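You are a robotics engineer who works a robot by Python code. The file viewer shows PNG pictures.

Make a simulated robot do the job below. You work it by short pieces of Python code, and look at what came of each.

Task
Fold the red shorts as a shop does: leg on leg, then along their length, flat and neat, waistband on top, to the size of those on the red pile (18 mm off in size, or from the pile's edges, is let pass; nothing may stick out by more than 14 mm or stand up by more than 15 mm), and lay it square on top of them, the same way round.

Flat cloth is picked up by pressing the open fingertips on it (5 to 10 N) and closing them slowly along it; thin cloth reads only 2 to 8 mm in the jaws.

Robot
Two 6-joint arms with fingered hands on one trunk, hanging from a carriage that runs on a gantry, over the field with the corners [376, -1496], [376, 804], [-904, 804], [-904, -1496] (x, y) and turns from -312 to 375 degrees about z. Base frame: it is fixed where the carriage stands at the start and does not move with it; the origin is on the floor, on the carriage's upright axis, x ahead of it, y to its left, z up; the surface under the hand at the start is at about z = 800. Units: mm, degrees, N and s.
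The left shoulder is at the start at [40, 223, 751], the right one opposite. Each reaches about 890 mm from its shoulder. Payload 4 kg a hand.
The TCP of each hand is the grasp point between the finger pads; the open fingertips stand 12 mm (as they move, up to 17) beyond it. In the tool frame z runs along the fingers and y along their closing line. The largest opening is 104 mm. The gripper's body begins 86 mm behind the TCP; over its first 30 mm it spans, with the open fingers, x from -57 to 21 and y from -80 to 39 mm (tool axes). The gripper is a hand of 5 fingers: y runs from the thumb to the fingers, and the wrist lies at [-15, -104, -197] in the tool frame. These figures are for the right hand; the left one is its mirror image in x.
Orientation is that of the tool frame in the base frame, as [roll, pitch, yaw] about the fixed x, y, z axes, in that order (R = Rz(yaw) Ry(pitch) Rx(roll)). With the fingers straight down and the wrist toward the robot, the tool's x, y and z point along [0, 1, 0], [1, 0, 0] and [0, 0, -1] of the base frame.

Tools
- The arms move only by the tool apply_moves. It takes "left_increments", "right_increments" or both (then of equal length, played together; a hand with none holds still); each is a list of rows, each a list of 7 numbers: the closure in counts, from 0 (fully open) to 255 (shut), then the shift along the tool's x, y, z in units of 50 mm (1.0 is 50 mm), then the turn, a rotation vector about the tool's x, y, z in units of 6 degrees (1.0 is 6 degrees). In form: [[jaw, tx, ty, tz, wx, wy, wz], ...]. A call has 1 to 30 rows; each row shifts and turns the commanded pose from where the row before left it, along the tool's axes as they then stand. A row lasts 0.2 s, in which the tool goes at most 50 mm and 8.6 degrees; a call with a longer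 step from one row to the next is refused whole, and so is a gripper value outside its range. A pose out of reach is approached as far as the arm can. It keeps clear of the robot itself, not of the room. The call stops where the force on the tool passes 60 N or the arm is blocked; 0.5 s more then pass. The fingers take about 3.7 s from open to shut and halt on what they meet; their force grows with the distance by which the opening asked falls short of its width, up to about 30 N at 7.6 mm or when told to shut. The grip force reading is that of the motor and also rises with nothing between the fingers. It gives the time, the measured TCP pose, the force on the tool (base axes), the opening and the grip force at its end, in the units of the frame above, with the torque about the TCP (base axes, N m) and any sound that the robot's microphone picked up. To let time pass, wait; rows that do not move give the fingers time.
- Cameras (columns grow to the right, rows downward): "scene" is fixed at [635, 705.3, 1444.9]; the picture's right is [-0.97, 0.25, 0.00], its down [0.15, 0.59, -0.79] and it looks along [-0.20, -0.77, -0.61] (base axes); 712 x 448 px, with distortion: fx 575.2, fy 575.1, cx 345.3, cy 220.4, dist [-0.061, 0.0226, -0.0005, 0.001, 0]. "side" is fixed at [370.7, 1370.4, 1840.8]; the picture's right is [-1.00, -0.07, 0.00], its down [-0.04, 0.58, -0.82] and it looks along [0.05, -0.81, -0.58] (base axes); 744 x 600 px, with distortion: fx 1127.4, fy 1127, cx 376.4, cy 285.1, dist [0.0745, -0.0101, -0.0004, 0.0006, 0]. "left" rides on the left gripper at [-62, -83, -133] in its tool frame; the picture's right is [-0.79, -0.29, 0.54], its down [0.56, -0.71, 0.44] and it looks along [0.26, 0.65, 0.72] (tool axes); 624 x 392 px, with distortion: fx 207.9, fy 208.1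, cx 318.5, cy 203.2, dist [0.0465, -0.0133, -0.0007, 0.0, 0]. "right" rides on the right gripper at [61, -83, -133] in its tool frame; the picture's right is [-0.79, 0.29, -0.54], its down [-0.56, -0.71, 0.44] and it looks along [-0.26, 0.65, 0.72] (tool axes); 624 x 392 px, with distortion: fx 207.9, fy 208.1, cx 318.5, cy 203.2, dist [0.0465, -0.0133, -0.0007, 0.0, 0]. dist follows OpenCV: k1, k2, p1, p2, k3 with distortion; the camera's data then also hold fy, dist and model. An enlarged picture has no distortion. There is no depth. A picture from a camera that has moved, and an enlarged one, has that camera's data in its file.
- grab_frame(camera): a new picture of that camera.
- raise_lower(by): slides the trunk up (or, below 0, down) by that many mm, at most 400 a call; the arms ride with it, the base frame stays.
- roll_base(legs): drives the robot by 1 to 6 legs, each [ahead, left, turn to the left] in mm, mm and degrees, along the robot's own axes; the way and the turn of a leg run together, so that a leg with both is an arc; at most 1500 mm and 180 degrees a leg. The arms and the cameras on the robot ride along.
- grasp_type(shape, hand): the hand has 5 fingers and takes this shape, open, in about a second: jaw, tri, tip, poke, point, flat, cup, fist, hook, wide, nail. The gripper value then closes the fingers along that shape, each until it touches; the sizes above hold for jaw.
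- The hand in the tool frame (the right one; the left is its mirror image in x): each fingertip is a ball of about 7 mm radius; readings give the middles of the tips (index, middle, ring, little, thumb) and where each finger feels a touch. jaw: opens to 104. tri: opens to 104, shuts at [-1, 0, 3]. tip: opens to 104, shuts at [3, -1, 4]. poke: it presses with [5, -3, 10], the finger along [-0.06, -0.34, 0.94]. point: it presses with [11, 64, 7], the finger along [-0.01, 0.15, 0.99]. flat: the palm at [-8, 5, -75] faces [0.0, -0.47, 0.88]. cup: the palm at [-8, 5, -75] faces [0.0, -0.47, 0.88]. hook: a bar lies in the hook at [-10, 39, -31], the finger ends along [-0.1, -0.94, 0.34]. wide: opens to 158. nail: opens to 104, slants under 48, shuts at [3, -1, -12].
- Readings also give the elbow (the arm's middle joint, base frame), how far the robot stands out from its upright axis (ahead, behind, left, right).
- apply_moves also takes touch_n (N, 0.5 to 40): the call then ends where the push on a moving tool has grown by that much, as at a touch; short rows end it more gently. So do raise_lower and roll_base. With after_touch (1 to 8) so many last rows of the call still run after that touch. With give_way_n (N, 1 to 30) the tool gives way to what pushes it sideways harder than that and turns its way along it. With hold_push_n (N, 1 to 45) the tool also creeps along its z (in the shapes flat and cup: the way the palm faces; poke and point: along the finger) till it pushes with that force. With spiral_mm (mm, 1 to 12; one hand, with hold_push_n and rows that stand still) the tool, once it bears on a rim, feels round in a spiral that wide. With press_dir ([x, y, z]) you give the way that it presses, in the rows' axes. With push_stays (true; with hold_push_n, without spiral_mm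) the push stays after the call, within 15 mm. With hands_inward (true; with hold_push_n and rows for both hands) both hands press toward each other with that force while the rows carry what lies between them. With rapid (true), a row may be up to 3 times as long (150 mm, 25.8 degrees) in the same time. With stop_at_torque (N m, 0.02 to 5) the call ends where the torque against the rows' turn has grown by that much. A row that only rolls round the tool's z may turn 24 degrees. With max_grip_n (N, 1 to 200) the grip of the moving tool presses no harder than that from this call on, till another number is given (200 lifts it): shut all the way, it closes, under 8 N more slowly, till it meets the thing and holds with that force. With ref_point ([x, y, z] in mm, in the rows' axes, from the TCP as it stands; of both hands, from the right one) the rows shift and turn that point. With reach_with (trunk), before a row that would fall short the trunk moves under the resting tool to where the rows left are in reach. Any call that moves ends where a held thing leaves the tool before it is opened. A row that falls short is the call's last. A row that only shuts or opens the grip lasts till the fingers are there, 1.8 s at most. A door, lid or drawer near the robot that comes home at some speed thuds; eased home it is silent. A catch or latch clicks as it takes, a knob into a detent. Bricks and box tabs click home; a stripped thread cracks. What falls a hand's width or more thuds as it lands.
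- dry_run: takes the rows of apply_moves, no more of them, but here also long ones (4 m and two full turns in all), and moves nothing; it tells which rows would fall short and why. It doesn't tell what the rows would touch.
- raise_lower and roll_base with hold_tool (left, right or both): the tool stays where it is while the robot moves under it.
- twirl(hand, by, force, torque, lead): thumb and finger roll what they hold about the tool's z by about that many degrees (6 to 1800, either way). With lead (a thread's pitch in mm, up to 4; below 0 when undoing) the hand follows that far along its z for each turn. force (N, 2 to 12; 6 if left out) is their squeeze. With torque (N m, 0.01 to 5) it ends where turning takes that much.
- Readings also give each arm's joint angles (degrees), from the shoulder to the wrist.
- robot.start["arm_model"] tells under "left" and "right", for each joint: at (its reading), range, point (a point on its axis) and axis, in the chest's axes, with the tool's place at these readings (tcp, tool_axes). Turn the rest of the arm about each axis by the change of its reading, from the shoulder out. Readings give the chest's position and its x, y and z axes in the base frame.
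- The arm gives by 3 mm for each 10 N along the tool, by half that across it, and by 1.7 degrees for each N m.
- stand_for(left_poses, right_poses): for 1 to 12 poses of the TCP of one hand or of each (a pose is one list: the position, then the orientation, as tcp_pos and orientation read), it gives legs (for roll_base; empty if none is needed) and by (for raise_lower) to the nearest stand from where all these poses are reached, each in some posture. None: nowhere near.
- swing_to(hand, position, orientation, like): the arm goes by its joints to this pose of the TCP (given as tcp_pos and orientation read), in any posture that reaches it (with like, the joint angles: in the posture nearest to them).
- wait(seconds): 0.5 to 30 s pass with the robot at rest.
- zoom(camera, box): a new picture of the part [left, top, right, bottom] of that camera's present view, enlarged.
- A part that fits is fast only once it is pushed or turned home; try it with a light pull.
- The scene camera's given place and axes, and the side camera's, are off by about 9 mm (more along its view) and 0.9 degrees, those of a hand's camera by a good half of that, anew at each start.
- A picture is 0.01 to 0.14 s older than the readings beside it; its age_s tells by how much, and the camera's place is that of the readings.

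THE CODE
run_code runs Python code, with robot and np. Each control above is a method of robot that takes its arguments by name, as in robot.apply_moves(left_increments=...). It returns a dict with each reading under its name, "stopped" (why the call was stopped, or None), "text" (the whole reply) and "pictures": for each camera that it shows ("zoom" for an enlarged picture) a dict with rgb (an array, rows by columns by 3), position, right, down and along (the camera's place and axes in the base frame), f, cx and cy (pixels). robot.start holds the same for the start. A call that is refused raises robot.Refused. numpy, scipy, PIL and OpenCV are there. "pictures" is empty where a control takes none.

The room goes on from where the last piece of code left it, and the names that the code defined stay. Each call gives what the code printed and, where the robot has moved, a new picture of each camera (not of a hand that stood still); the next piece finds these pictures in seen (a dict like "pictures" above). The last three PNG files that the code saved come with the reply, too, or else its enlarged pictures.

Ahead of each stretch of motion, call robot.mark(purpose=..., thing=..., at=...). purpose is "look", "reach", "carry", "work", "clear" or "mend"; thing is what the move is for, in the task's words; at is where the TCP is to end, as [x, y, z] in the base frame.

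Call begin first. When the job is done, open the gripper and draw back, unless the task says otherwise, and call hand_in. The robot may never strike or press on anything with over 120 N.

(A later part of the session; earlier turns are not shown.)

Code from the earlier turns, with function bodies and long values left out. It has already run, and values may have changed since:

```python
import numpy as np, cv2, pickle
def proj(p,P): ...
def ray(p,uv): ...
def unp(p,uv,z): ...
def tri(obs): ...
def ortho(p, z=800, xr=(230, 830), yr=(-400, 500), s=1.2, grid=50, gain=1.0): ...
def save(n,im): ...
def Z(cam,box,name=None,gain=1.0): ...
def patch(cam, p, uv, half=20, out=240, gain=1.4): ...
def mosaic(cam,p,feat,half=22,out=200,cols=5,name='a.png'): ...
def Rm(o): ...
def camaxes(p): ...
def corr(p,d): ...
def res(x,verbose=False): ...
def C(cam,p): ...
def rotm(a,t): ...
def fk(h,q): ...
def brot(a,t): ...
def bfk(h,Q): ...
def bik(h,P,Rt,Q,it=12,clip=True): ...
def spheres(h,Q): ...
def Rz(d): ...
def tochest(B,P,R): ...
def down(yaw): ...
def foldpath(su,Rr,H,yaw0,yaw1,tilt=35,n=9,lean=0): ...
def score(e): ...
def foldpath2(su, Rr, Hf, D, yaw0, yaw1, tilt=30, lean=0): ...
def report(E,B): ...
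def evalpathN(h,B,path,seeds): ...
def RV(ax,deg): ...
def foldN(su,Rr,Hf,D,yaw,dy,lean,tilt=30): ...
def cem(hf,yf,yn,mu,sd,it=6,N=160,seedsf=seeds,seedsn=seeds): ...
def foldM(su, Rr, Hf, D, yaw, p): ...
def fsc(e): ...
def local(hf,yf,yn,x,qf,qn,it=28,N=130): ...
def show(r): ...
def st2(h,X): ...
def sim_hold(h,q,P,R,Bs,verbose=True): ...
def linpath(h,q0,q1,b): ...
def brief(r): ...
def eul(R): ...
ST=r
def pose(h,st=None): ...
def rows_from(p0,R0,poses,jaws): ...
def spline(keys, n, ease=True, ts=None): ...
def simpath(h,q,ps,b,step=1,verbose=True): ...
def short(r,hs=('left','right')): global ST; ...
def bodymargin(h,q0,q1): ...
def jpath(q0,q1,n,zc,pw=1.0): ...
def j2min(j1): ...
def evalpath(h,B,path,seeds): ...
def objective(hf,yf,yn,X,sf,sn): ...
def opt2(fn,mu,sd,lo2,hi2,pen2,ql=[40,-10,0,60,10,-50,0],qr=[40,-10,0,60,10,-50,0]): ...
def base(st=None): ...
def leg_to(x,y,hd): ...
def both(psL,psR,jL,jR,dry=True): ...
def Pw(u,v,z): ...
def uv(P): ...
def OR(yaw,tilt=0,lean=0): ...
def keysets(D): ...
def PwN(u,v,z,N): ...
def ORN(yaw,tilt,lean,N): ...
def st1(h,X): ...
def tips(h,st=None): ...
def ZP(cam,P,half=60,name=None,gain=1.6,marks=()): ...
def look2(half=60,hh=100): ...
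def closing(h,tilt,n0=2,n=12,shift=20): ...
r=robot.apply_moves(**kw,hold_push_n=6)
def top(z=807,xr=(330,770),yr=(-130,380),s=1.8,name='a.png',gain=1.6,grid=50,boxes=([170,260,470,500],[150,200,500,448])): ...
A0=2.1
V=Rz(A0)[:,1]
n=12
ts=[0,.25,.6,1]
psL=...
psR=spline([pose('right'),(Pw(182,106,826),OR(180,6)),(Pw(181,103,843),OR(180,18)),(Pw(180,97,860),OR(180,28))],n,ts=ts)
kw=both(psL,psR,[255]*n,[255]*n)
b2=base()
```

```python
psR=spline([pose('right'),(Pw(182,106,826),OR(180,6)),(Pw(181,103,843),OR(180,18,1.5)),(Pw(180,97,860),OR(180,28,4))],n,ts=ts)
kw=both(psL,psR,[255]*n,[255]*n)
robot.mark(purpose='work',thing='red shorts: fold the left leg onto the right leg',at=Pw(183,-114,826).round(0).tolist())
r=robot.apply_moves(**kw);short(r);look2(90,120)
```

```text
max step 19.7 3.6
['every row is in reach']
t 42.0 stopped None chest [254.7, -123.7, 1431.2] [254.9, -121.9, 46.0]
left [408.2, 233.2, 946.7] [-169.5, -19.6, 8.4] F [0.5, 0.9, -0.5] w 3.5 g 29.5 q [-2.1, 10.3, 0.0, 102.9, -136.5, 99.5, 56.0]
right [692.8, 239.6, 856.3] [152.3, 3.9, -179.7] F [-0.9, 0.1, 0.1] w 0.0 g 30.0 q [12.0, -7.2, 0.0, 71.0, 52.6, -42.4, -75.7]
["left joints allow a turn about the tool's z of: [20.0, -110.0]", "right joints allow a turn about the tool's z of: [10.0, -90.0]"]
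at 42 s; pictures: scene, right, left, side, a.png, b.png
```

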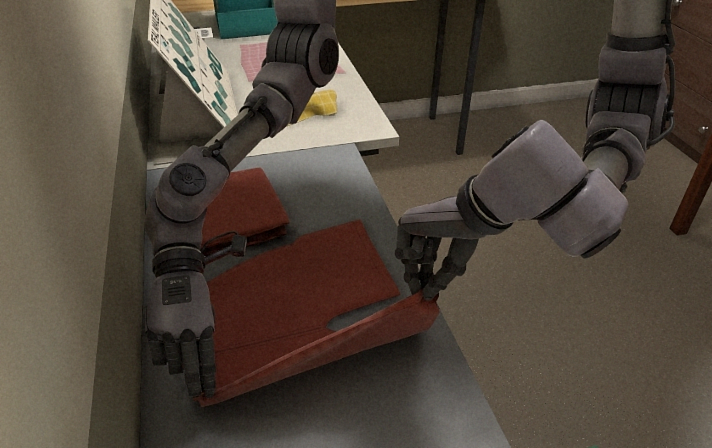

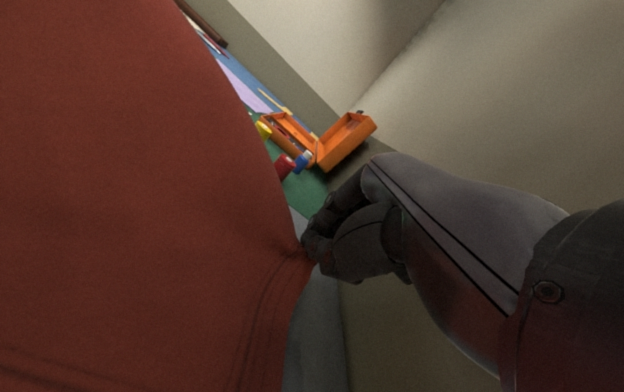

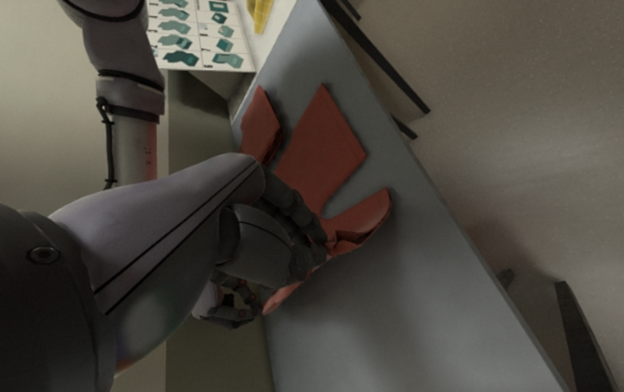

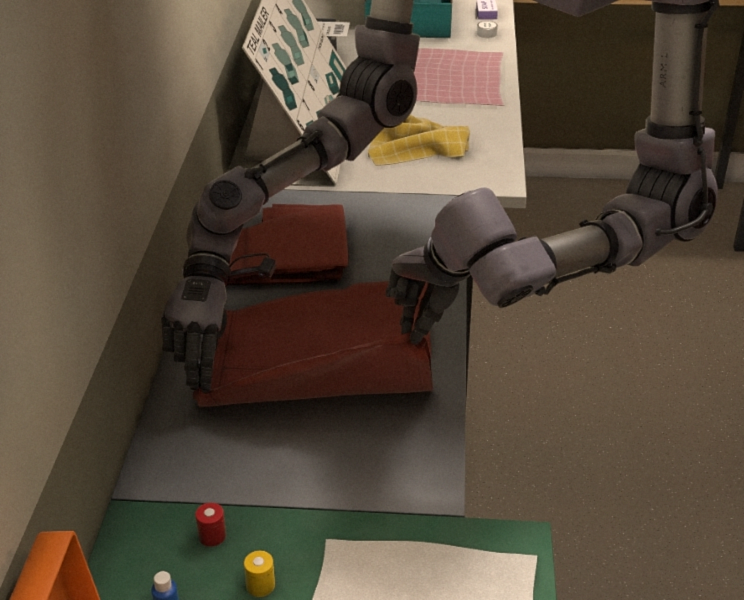

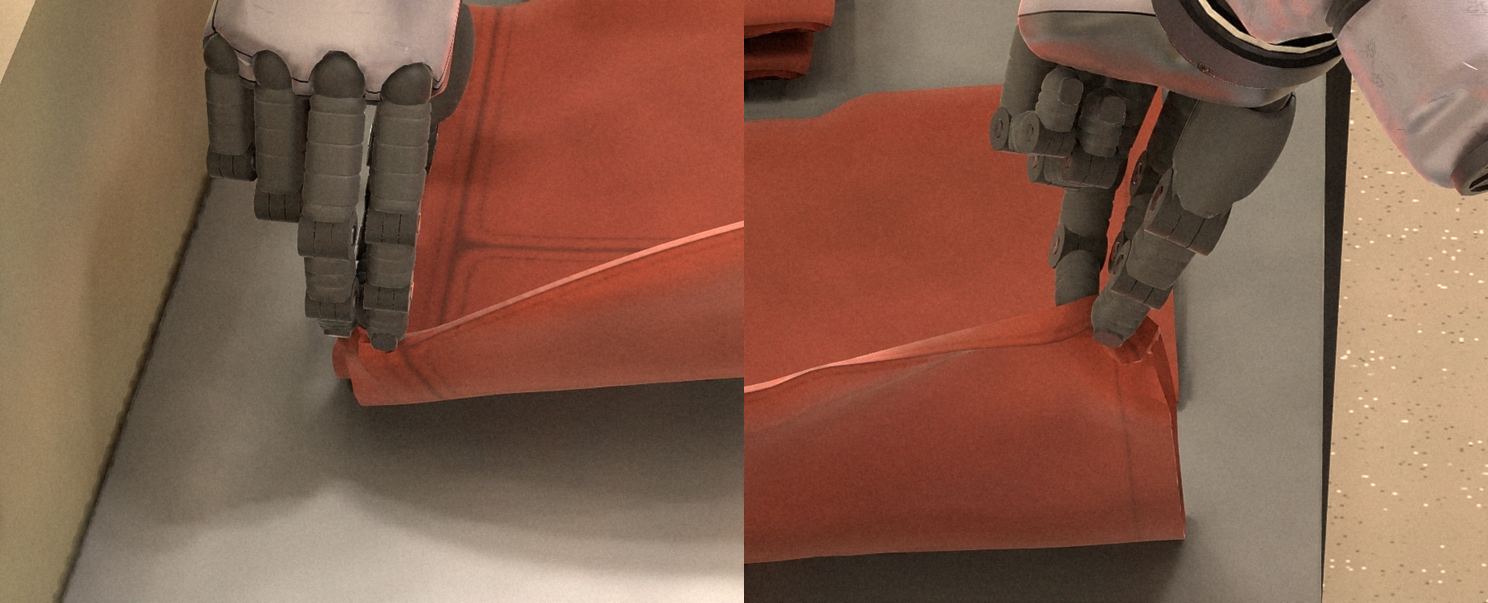

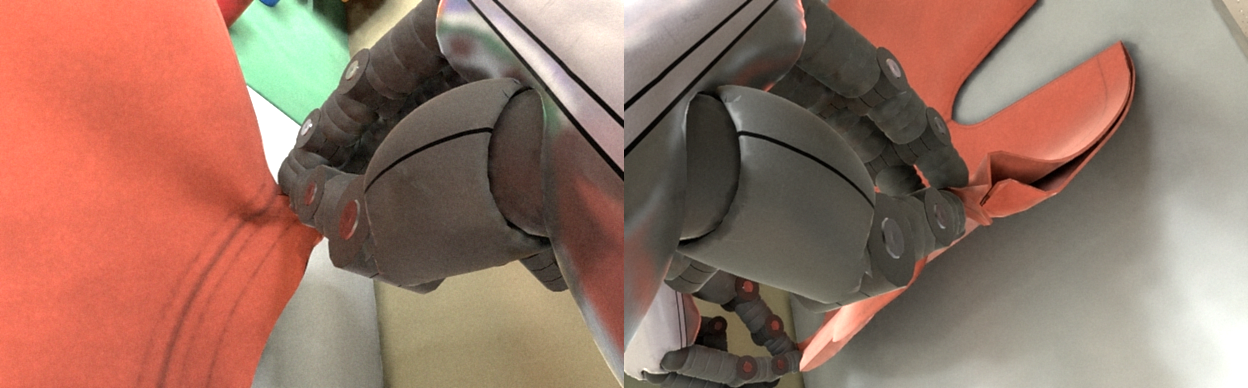

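```python
b=base();t_=b[:2]-V[:2]*188
r=robot.roll_base(legs=[leg_to(t_[0],t_[1],b[3])]);short(r);print(uv(pose('left')[0]),uv(pose('right')[0]));look2(90,120);_=top(name='c.png')
```

```text
t 44.2 stopped None chest [261.9, -311.4, 1431.2] [261.8, -314.2, 46.2]
left [414.6, 46.8, 947.1] [-169.5, -19.6, 8.4] F [0.3, 0.3, -0.6] w 3.5 g 30.0 q [-2.0, 10.5, 0.0, 102.7, -136.3, 99.5, 56.0]
right [699.2, 53.0, 856.3] [152.3, 3.8, -179.6] F [-1.1, -0.1, 0.0] w 0.0 g 29.9 q [12.1, -7.2, 0.0, 70.9, 52.6, -42.5, -75.6]
[-105.76474303  -89.88475473  947.1       ] [178.87130883 -94.11771818 856.3       ]
at 45 s; pictures: scene, right, left, side, a.png, b.png, c.png
```

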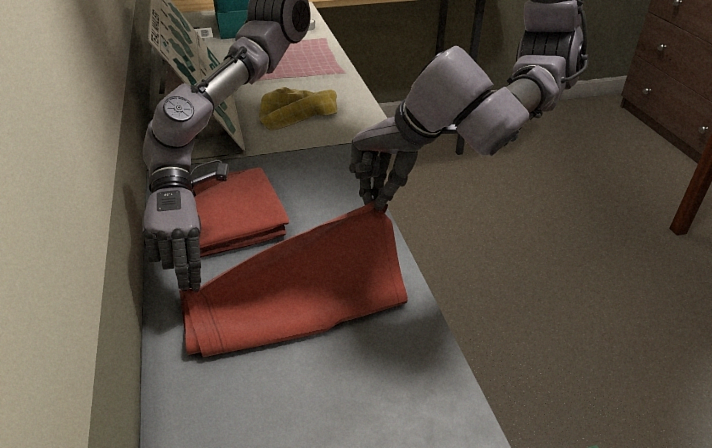

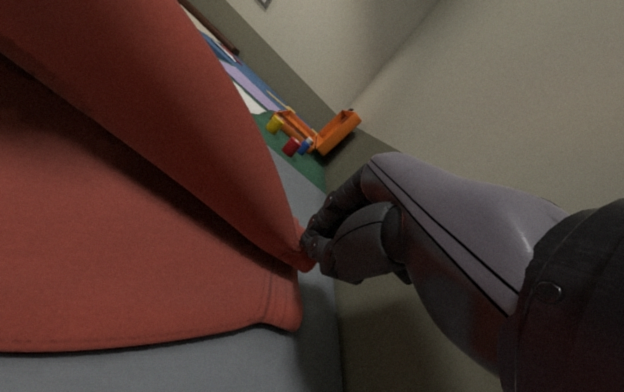

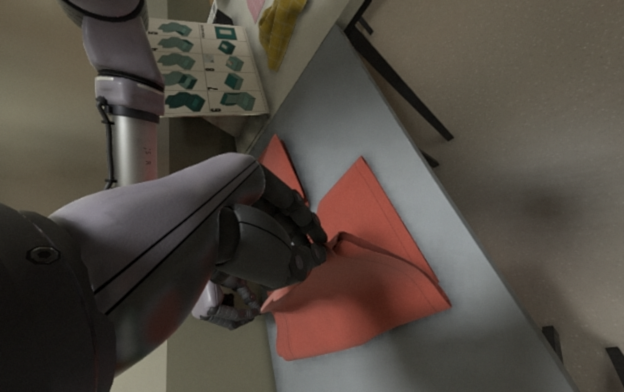

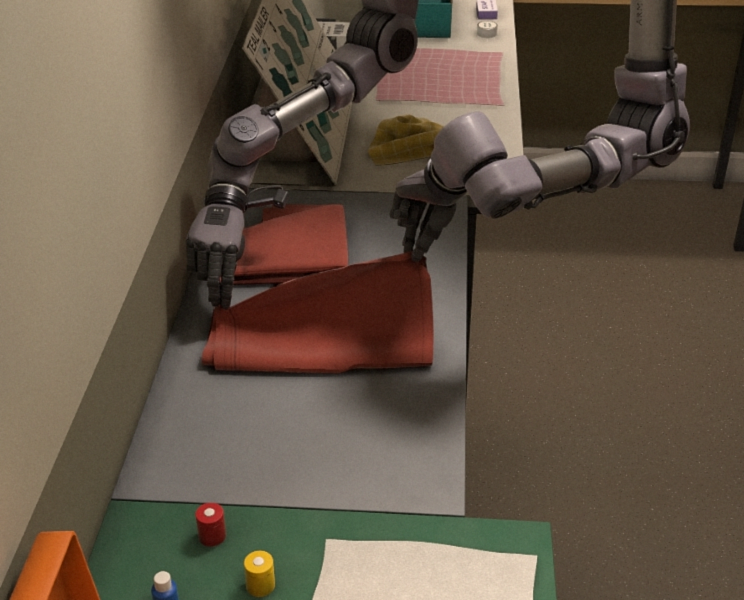

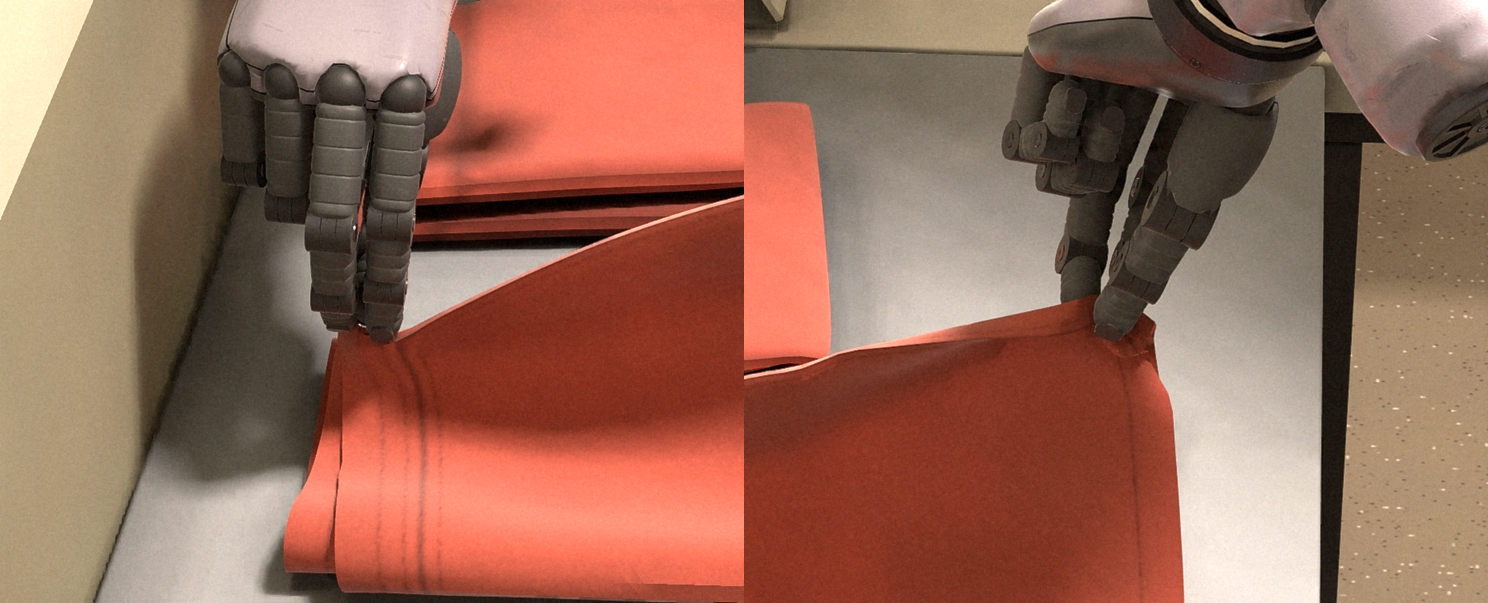

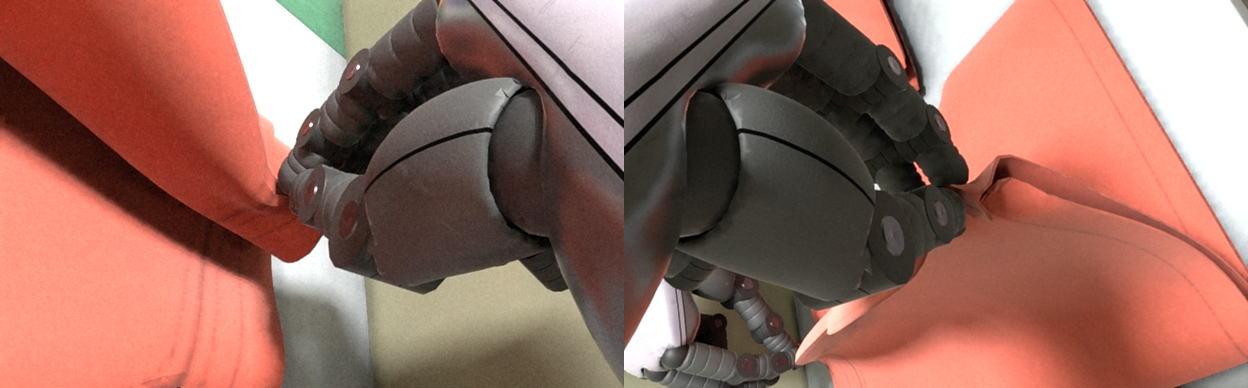

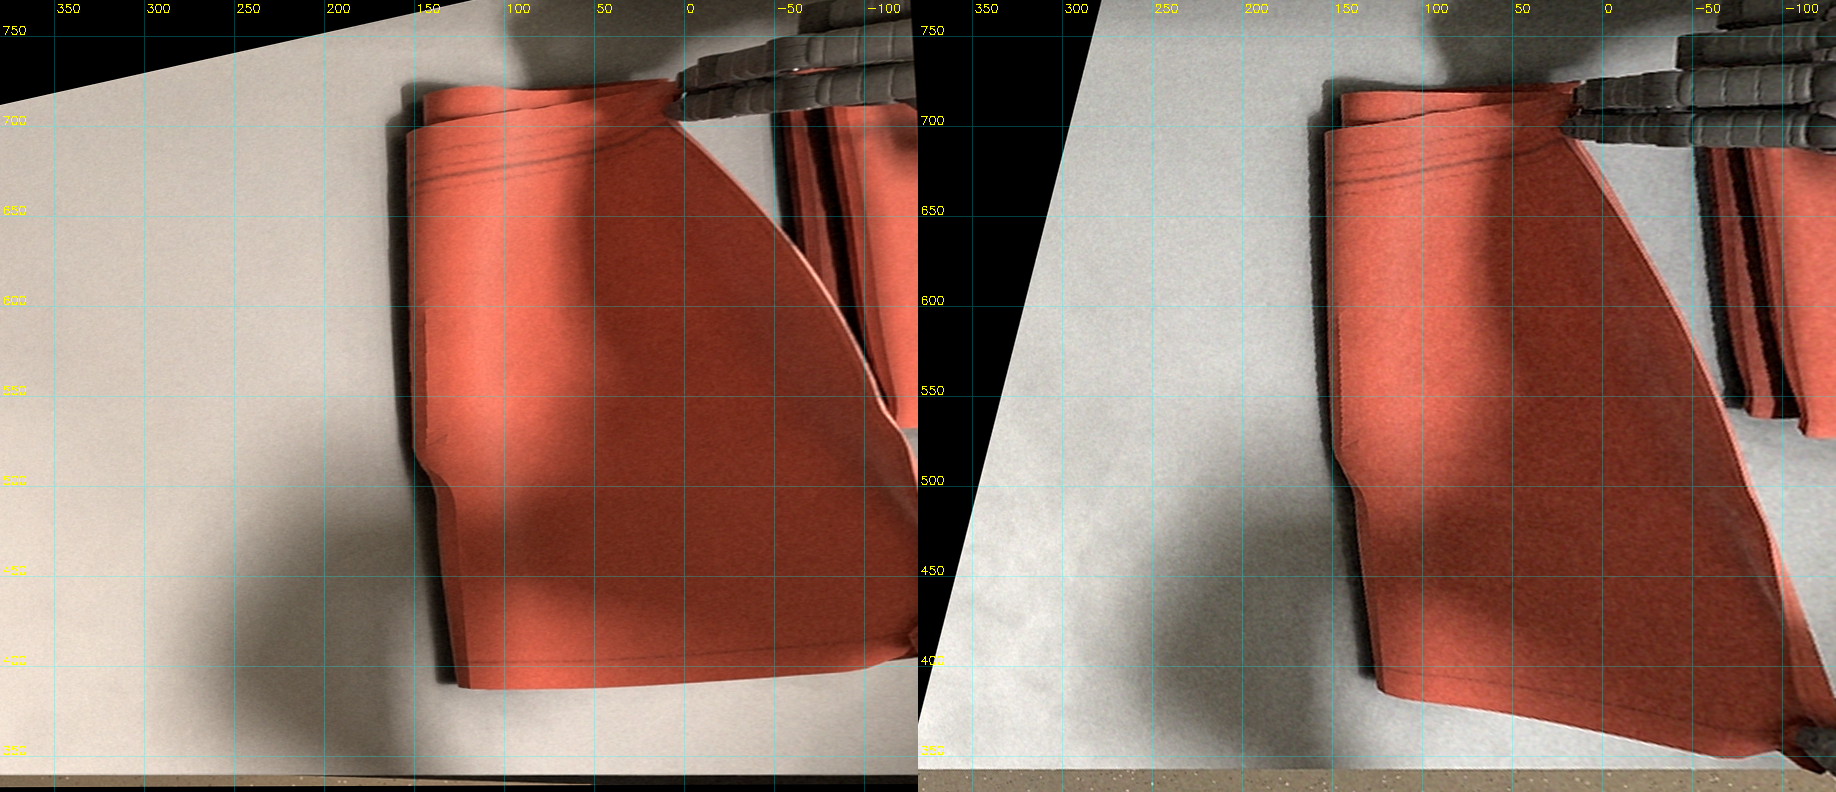

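```python
for prm in((10,20,12),(15,20,15),(20,20,15),(10,10,15),(10,20,20),(15,15,20),(20,25,20),(10,30,20),(0,20,20)):
    for v_ in(-190,-208):
        q_,_,_=simpath('left',ST['left_joint angles'],[(Pw(-107,-150,905),OR(*prm)),(Pw(-109,v_,824),OR(*prm))],base(),verbose=False)
        Pc,Rc,_=tochest(base()[None],Pw(-109,v_,824),OR(*prm));q_,e,_=bik('left',Pc,Rc,q_[None],clip=False);print(prm,v_,q_[0].round(0),end=' | ')
    print()
```

```text
(10, 20, 12) -190 [ -15.   -7.    0.   96. -163.   83.   45.] | (10, 20, 12) -208 [ -18.  -10.    0.   98. -165.   82.   44.] | 
(15, 20, 15) -190 [ -17.   -5.    0.   96. -157.   78.   46.] | (15, 20, 15) -208 [ -19.   -8.    0.   98. -159.   77.   45.] | 
(20, 20, 15) -190 [ -18.   -4.    0.   96. -154.   74.   49.] | (20, 20, 15) -208 [ -20.   -7.    0.   98. -156.   74.   48.] | 
(10, 10, 15) -190 [ -12.   -2.    0.   90. -149.   86.   45.] | (10, 10, 15) -208 [ -14.   -4.    0.   92. -151.   85.   44.] | 
(10, 20, 20) -190 [ -18.   -4.    0.   96. -154.   77.   38.] | (10, 20, 20) -208 [ -20.   -7.    0.   97. -156.   77.   37.] | 
(15, 15, 20) -190 [ -17.   -1.    0.   93. -146.   77.   42.] | (15, 15, 20) -208 [ -19.   -4.    0.   94. -148.   76.   42.] | 
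(20, 25, 20) -190 [ -22.   -5.    0.   98. -153.   68.   42.] | (20, 25, 20) -208 [ -24.   -7.    0.   99. -155.   67.   41.] | 
(10, 30, 20) -190 [ -22.   -9.    0.  101. -165.   70.   35.] | (10, 30, 20) -208 [ -25.  -11.    0.  102. -167.   69.   34.] | 
(0, 20, 20) -190 [ -16.   -6.    0.   97. -162.   83.   32.] | (0, 20, 20) -208 [ -19.   -9.    0.   98. -164.   82.   31.] |
at 45 s; pictures: none, as the robot has not moved
```

```python
n=11;ts=[0,.5,1]
psL=spline([pose('left'),(Pw(-106,-152,903),OR(11,17,17.5)),(Pw(-107,-188,838),OR(12,20,17))],n,ts=ts)
psR=spline([pose('right'),(Pw(181,-103,847),OR(180,28,4)),(Pw(183,-112,832),OR(180,28,4))],n,ts=ts)
kw=both(psL,psR,[255]*n,[255]*n)
r=robot.apply_moves(**kw);short(r);print(uv(pose('left')[0]),uv(pose('right')[0]));look2(90,140);_=top(name='c.png',yr=(-160,200),s=2.2,z=810)
```

```text
max step 16.6 0.8
['every row is in reach']
t 47.9 stopped None chest [261.9, -311.9, 1431.2] [259.9, -311.8, 46.3]
left [417.4, -50.7, 838.8] [-163.0, -20.1, 8.3] F [0.5, 0.8, 0.1] w 3.5 g 29.9 q [-17.2, -4.9, 0.0, 99.0, -156.4, 80.5, 43.4]
right [704.0, 35.4, 832.3] [151.9, 3.7, -179.7] F [-0.8, 0.4, -0.2] w 0.0 g 30.1 q [12.2, -4.5, 0.0, 66.7, 60.1, -41.0, -81.8]
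["left joints allow a turn about the tool's z of: [10.0, -70.0]", "right joints allow a turn about the tool's z of: [20.0, -80.0]"]
[-106.53938513 -187.4218755   838.8       ] [ 183.02315585 -111.88178771  832.3       ]
at 48 s; pictures: scene, right, left, side, a.png, b.png, c.png
```

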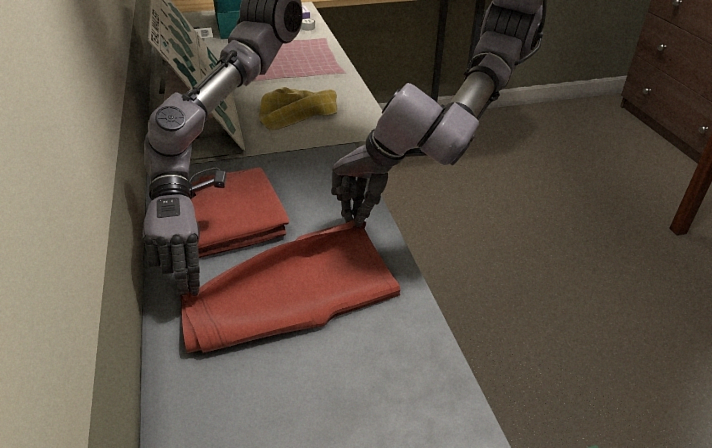

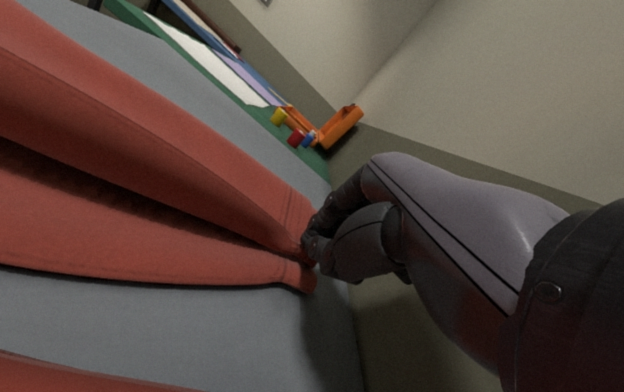

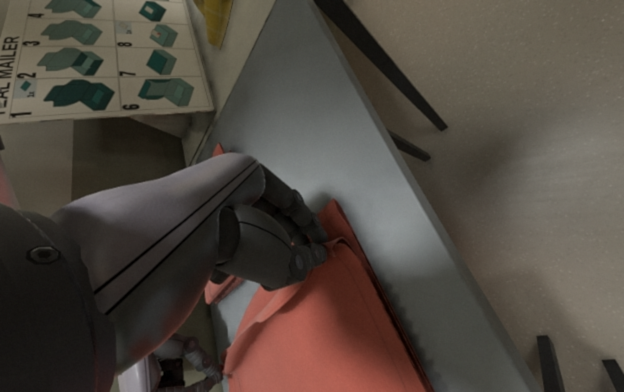

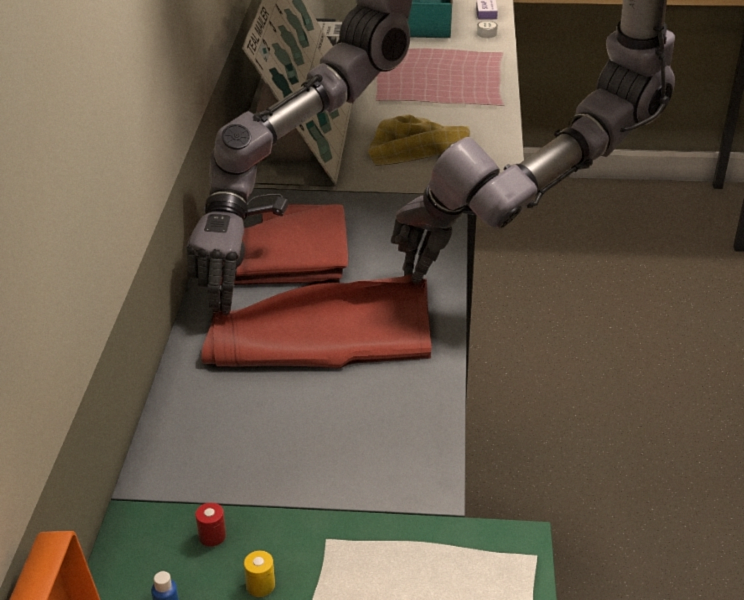

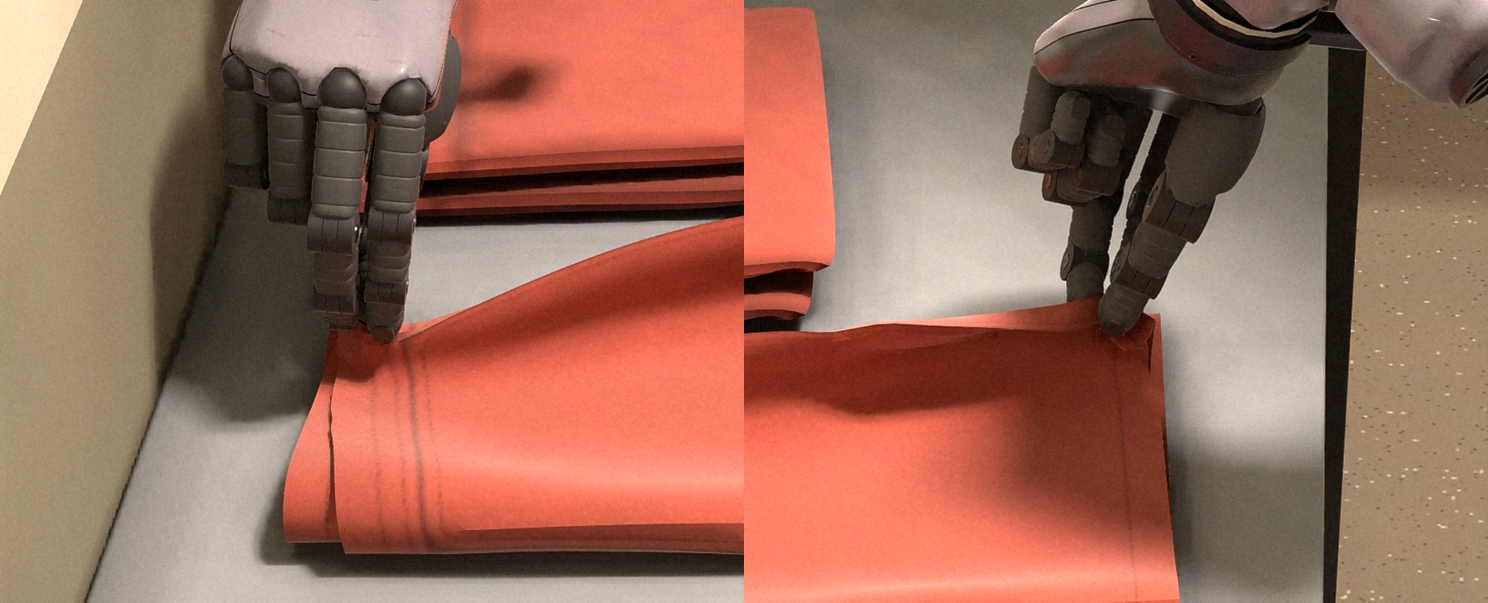

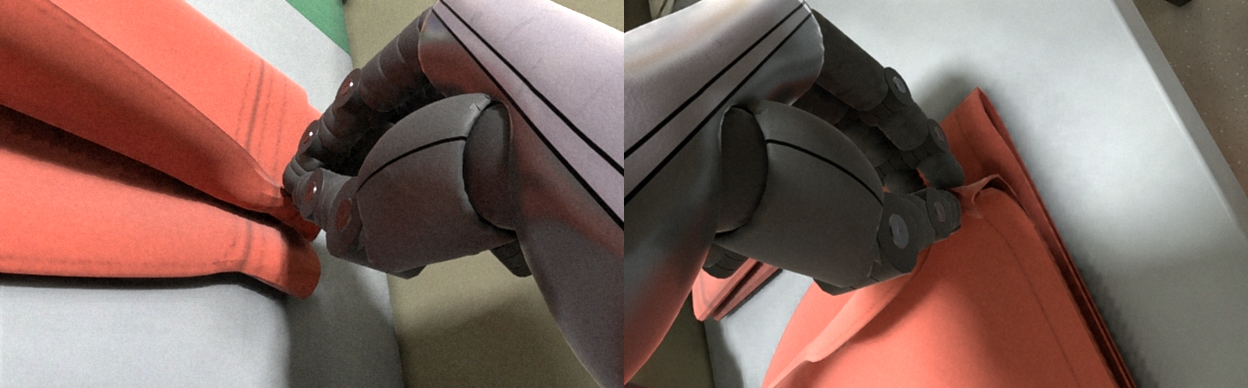

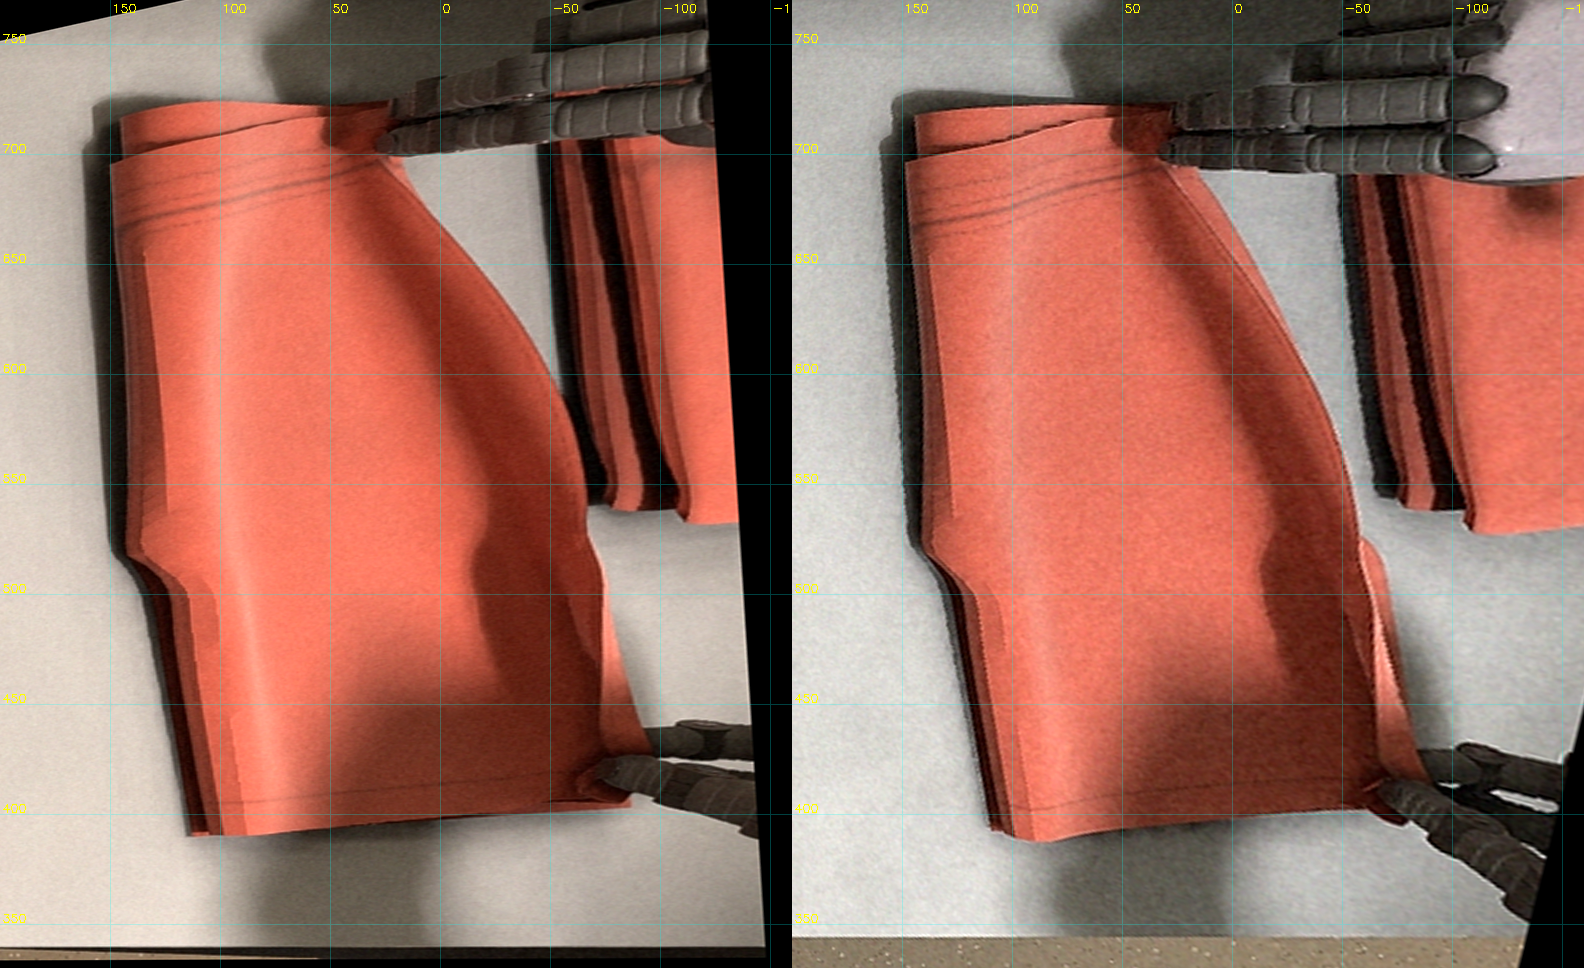

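```python
kL=[(Pw(-107,-191,831),OR(12,20,17)),(Pw(-107,-194,826),OR(12,20,17)),(Pw(-107,-195,824),OR(12,20,17))]
kR=[(Pw(183,-115,827),OR(180,28,4)),(Pw(183,-117,823),OR(180,28,4)),(Pw(183,-118,822),OR(180,28,4))]
jw=[255,255,255]
for k,(j,dv,dz) in enumerate([(240,0,1),(225,-1,2),(210,-3,3),(200,-7,4),(200,-14,6),(200,-22,9),(200,-30,15),(200,-35,27),(200,-37,45),(200,-37,62),(200,-37,72)]):
    t_=max(0,(k-3)/7)
    kL.append((Pw(-107,-195+dv,824+dz),OR(12+3*t_,20-12*t_,17+2*t_)));kR.append((Pw(183-14*t_**2,-118+dv,822+dz),OR(180,28,4)));jw.append(j)
simpath('left',ST['left_joint angles'],kL,base(),3);simpath('right',ST['right_joint angles'],kR,base(),3)
kw=both(kL,kR,jw,jw)
```

```text
left [417. -54. 831.] [ -17.   -5.    0.   98. -157.   79.   43.] err [0.] sv [0.45] wall 325.0 low 950.0 body 143.0
left [417. -58. 825.] [ -18.   -6.    0.   97. -157.   78.   42.] err [0.] sv [0.45] wall 325.0 low 944.0 body 142.0
left [417. -65. 828.] [ -19.   -7.    0.   98. -158.   78.   42.] err [0.] sv [0.45] wall 325.0 low 947.0 body 137.0
left [418. -88. 839.] [ -20.   -7.    0.   99. -154.   81.   43.] err [0.] sv [0.45] wall 325.0 low 954.0 body 135.0
left [419. -95. 886.] [ -20.   -6.    0.  106. -149.   89.   49.] err [0.] sv [0.43] wall 325.0 low 990.0 body 139.0
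left [419. -95. 896.] [ -19.   -6.    0.  107. -147.   91.   51.] err [0.] sv [0.43] wall 326.0 low 996.0 body 142.0
right [704.  32. 827.] [ 12.  -4.   0.  66.  62. -41. -83.] err [0.] sv [0.23] wall 19.0 low 886.0 body 173.0
right [704.  29. 823.] [ 12.  -4.   0.  65.  63. -40. -84.] err [0.] sv [0.23] wall 19.0 low 882.0 body 174.0
right [704.  22. 826.] [ 11.  -3.   0.  67.  62. -41. -83.] err [0.] sv [0.23] wall 19.0 low 885.0 body 174.0
right [703.  -1. 837.] [  7.  -2.   0.  75.  60. -43. -79.] err [0.] sv [0.26] wall 20.0 low 896.0 body 174.0
right [695.  -8. 884.] [  2.  -3.   0.  88.  52. -48. -69.] err [0.] sv [0.32] wall 28.0 low 943.0 body 164.0
right [692.  -8. 894.] [  1.  -4.   0.  91.  50. -49. -67.] err [0.] sv [0.33] wall 32.0 low 953.0 body 160.0
max step 18.3 1.9
['every row is in reach']
at 48 s; pictures: scene, side
```

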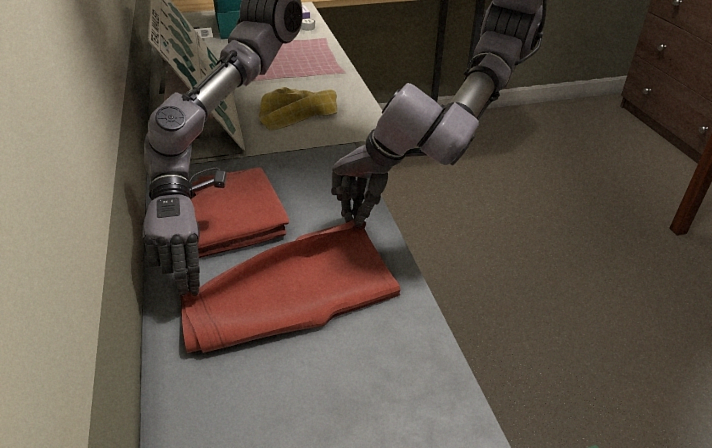

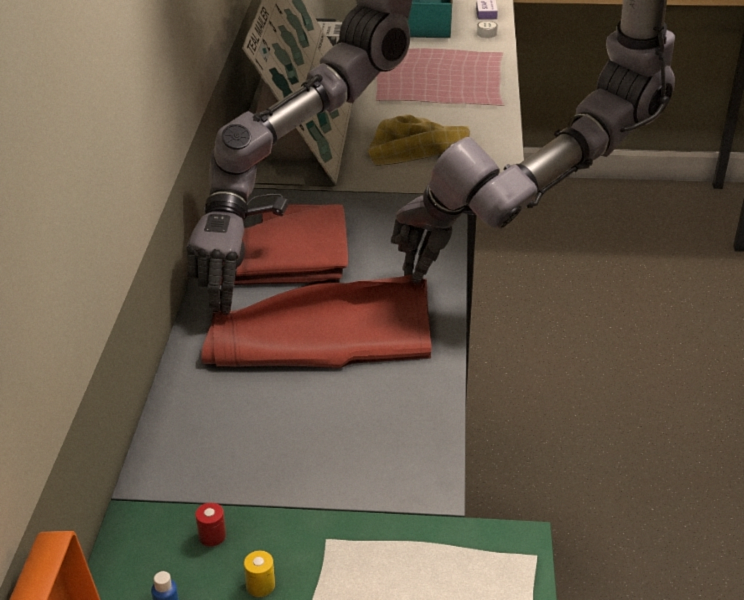

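```python
kw=both(kL[:7],kR[:7],jw[:7],jw[:7],dry=False)
r=robot.apply_moves(**kw);short(r);look2(90,140)
```

```text
max step 8.6 0.3
t 49.8 stopped None chest [262.0, -312.0, 1431.2] [259.9, -311.8, 46.3]
left [417.1, -65.9, 827.3] [-162.8, -19.6, 7.7] F [0.1, 0.8, -0.4] w 19.7 g 0.1 q [-18.6, -6.8, 0.0, 97.8, -158.5, 78.7, 41.8]
right [705.0, 21.8, 825.8] [151.9, 3.7, -179.7] F [-0.1, -0.1, -0.2] w 20.9 g 0.0 q [11.0, -3.2, 0.0, 67.2, 62.2, -41.2, -83.1]
["left joints allow a turn about the tool's z of: [0.0, -70.0]", "right joints allow a turn about the tool's z of: [30.0, -90.0]"]
at 50 s; pictures: scene, right, left, side, a.png, b.png
```

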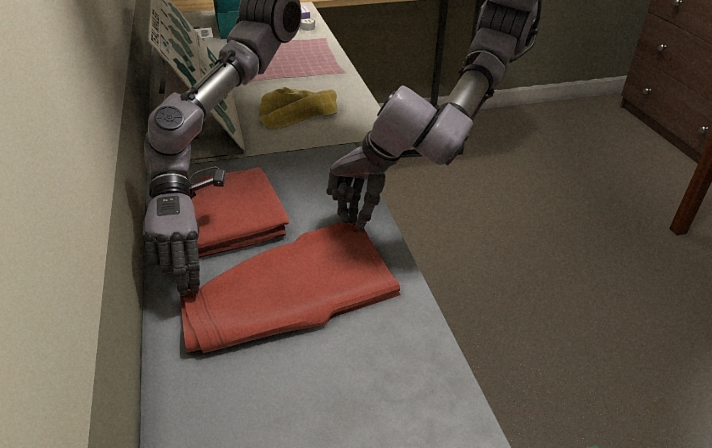

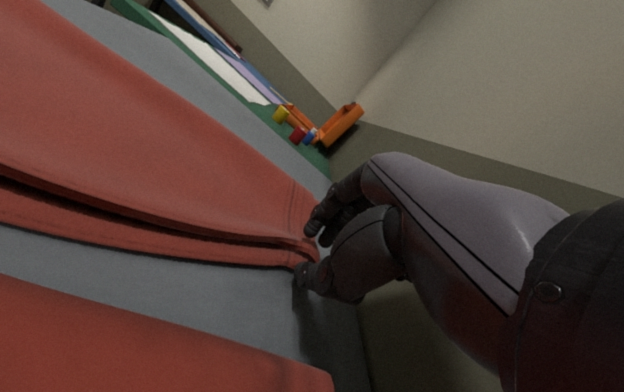

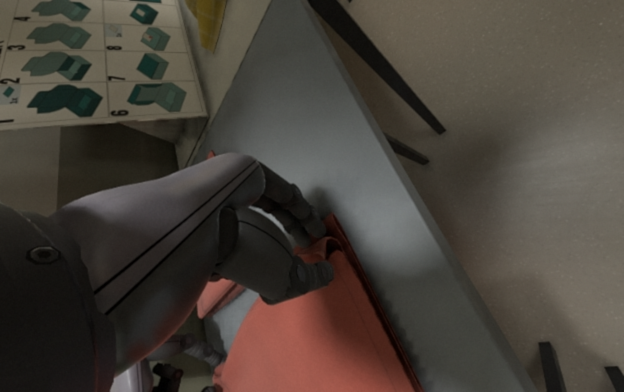

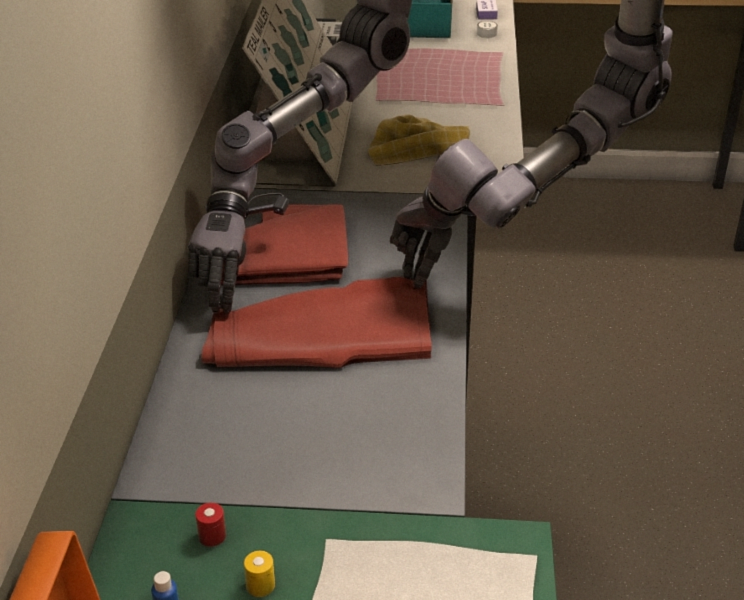

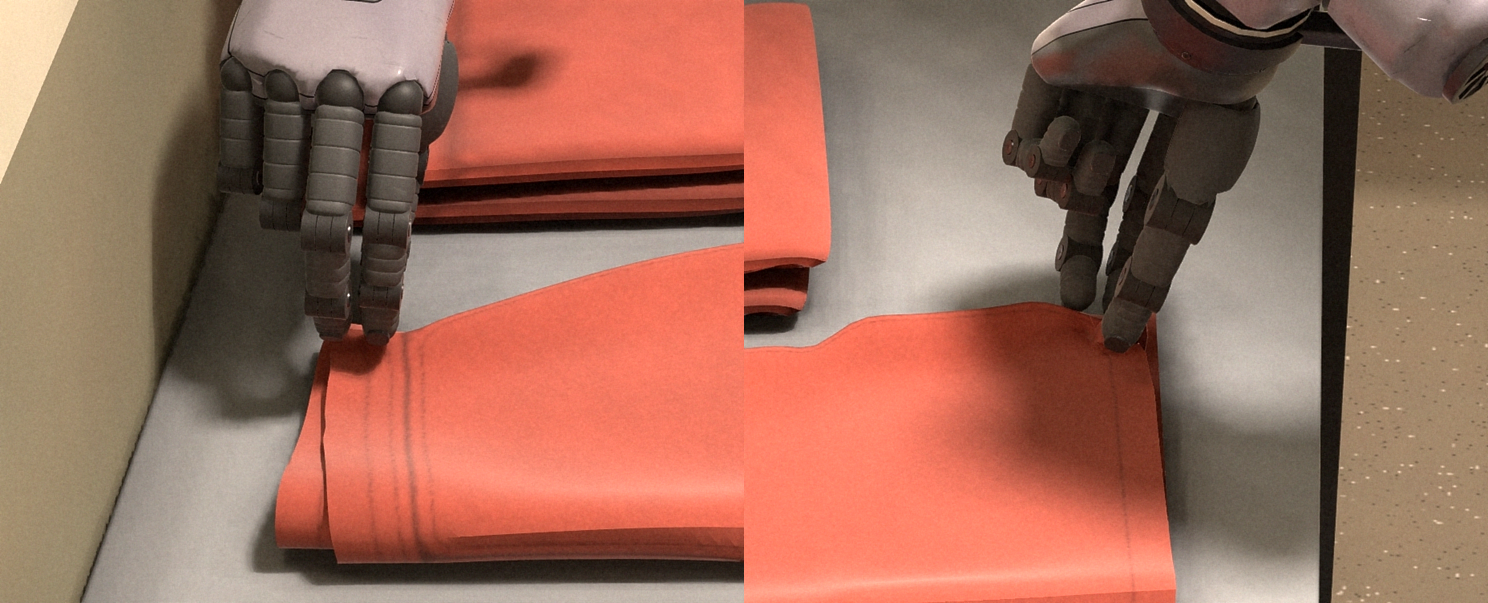

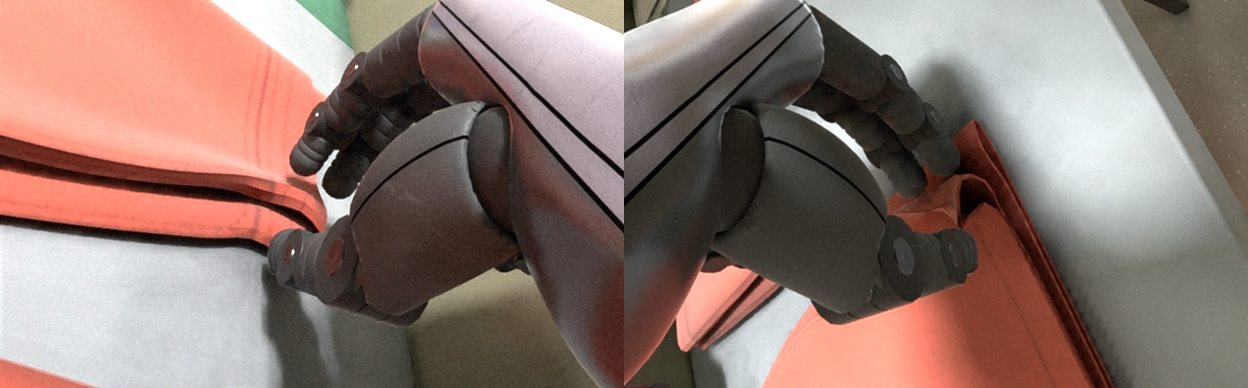

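```python
Pk=[412,-68,818]
zl=ZP('left',Pk,52,gain=1.7);zs=ZP('scene',Pk,45,gain=1.7);zi=ZP('side',Pk,45,gain=1.7);zr=ZP('right',Pk,60,gain=1.7)
save('a.png',zl['im']);save('b.png',np.hstack([zs['im'][:440],zi['im'][80:520]]));save('c.png',zr['im']);print(tips('left').round(1))
```

```text
[[415.8 -82.3 817.1]
 [431.7 -80.  822.4]
 [424.4 -73.9 887.8]
 [437.1 -73.3 899.5]
 [413.5 -46.8 829.3]]
at 50 s; pictures: a.png, b.png, c.png
```

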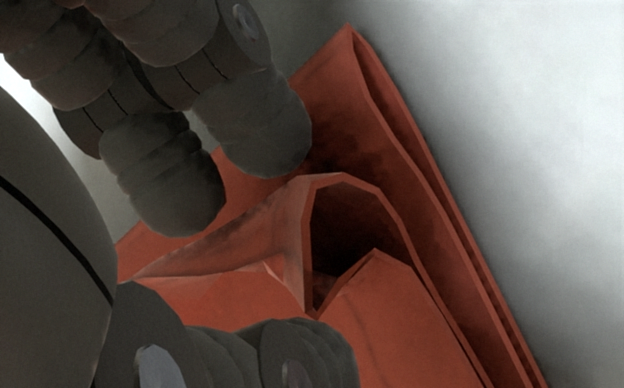

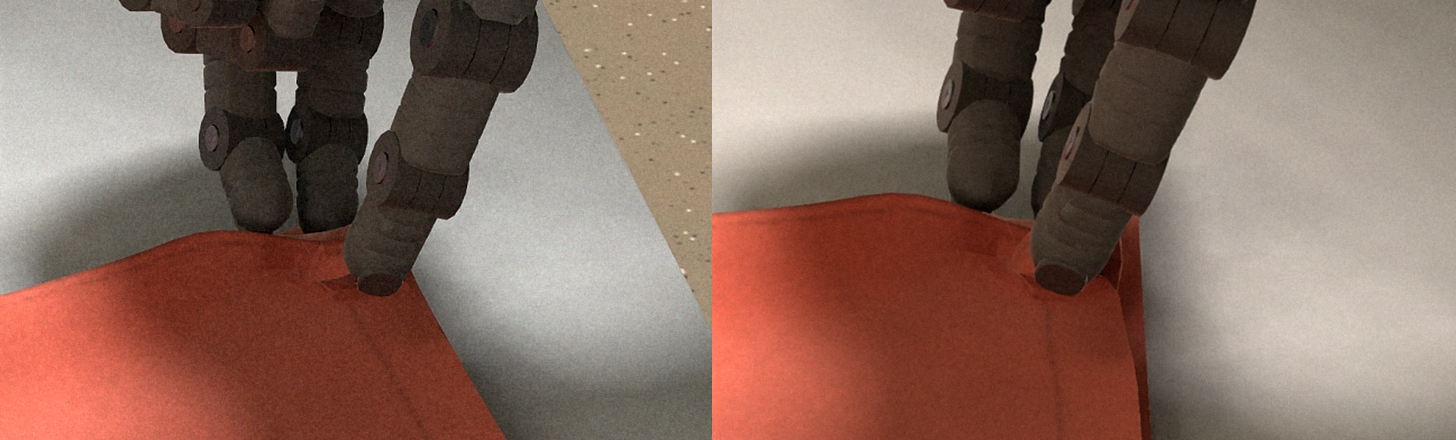

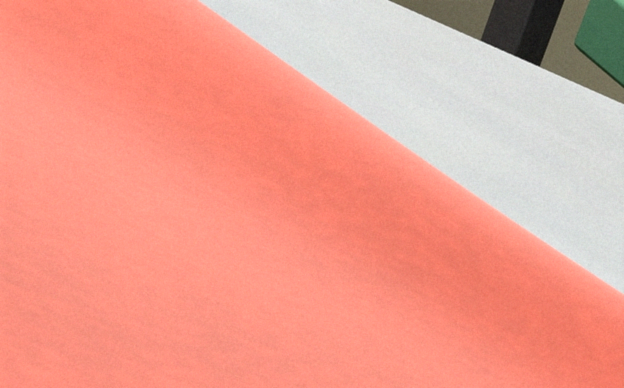

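```python
def unpx(p,uv_,x):
    d=ray(p,uv_);return p['position']+d*(x-p['position'][0])/d[0]
for nm,q in dict(cusp=(318,315),loop1=(310,182),loop2=(345,178),loop3=(385,200),ridge=(375,250),top2=(420,280),lowcorner=(349,24),low2=(450,210)).items():
    print(nm,[unpx(zl,q,x).round(0).tolist() for x in(402,406,410)])
print(tri([(zl,(349,24)),(zi,(1139-712,217+80))]),tri([(zl,(318,315)),(zs,(352,277))]))
```

```text
cusp [[402.0, -52.0, 837.0], [406.0, -52.0, 832.0], [410.0, -53.0, 828.0]]
loop1 [[402.0, -68.0, 829.0], [406.0, -69.0, 824.0], [410.0, -70.0, 820.0]]
loop2 [[402.0, -68.0, 822.0], [406.0, -69.0, 817.0], [410.0, -70.0, 812.0]]
loop3 [[402.0, -64.0, 816.0], [406.0, -65.0, 811.0], [410.0, -66.0, 805.0]]
ridge [[402.0, -58.0, 822.0], [406.0, -58.0, 817.0], [410.0, -59.0, 812.0]]
top2 [[402.0, -52.0, 815.0], [406.0, -53.0, 810.0], [410.0, -53.0, 805.0]]
lowcorner [[402.0, -90.0, 808.0], [406.0, -92.0, 802.0], [410.0, -94.0, 797.0]]
low2 [[402.0, -61.0, 803.0], [406.0, -61.0, 797.0], [410.0, -62.0, 791.0]]
(array([403.20919981, -90.8535194 , 805.3273965 ]), [0.5, 0.5]) (array([418.6435319 , -53.59135229, 817.91812679]), [0.2, 0.2])
at 50 s; pictures: none, as the robot has not moved
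```

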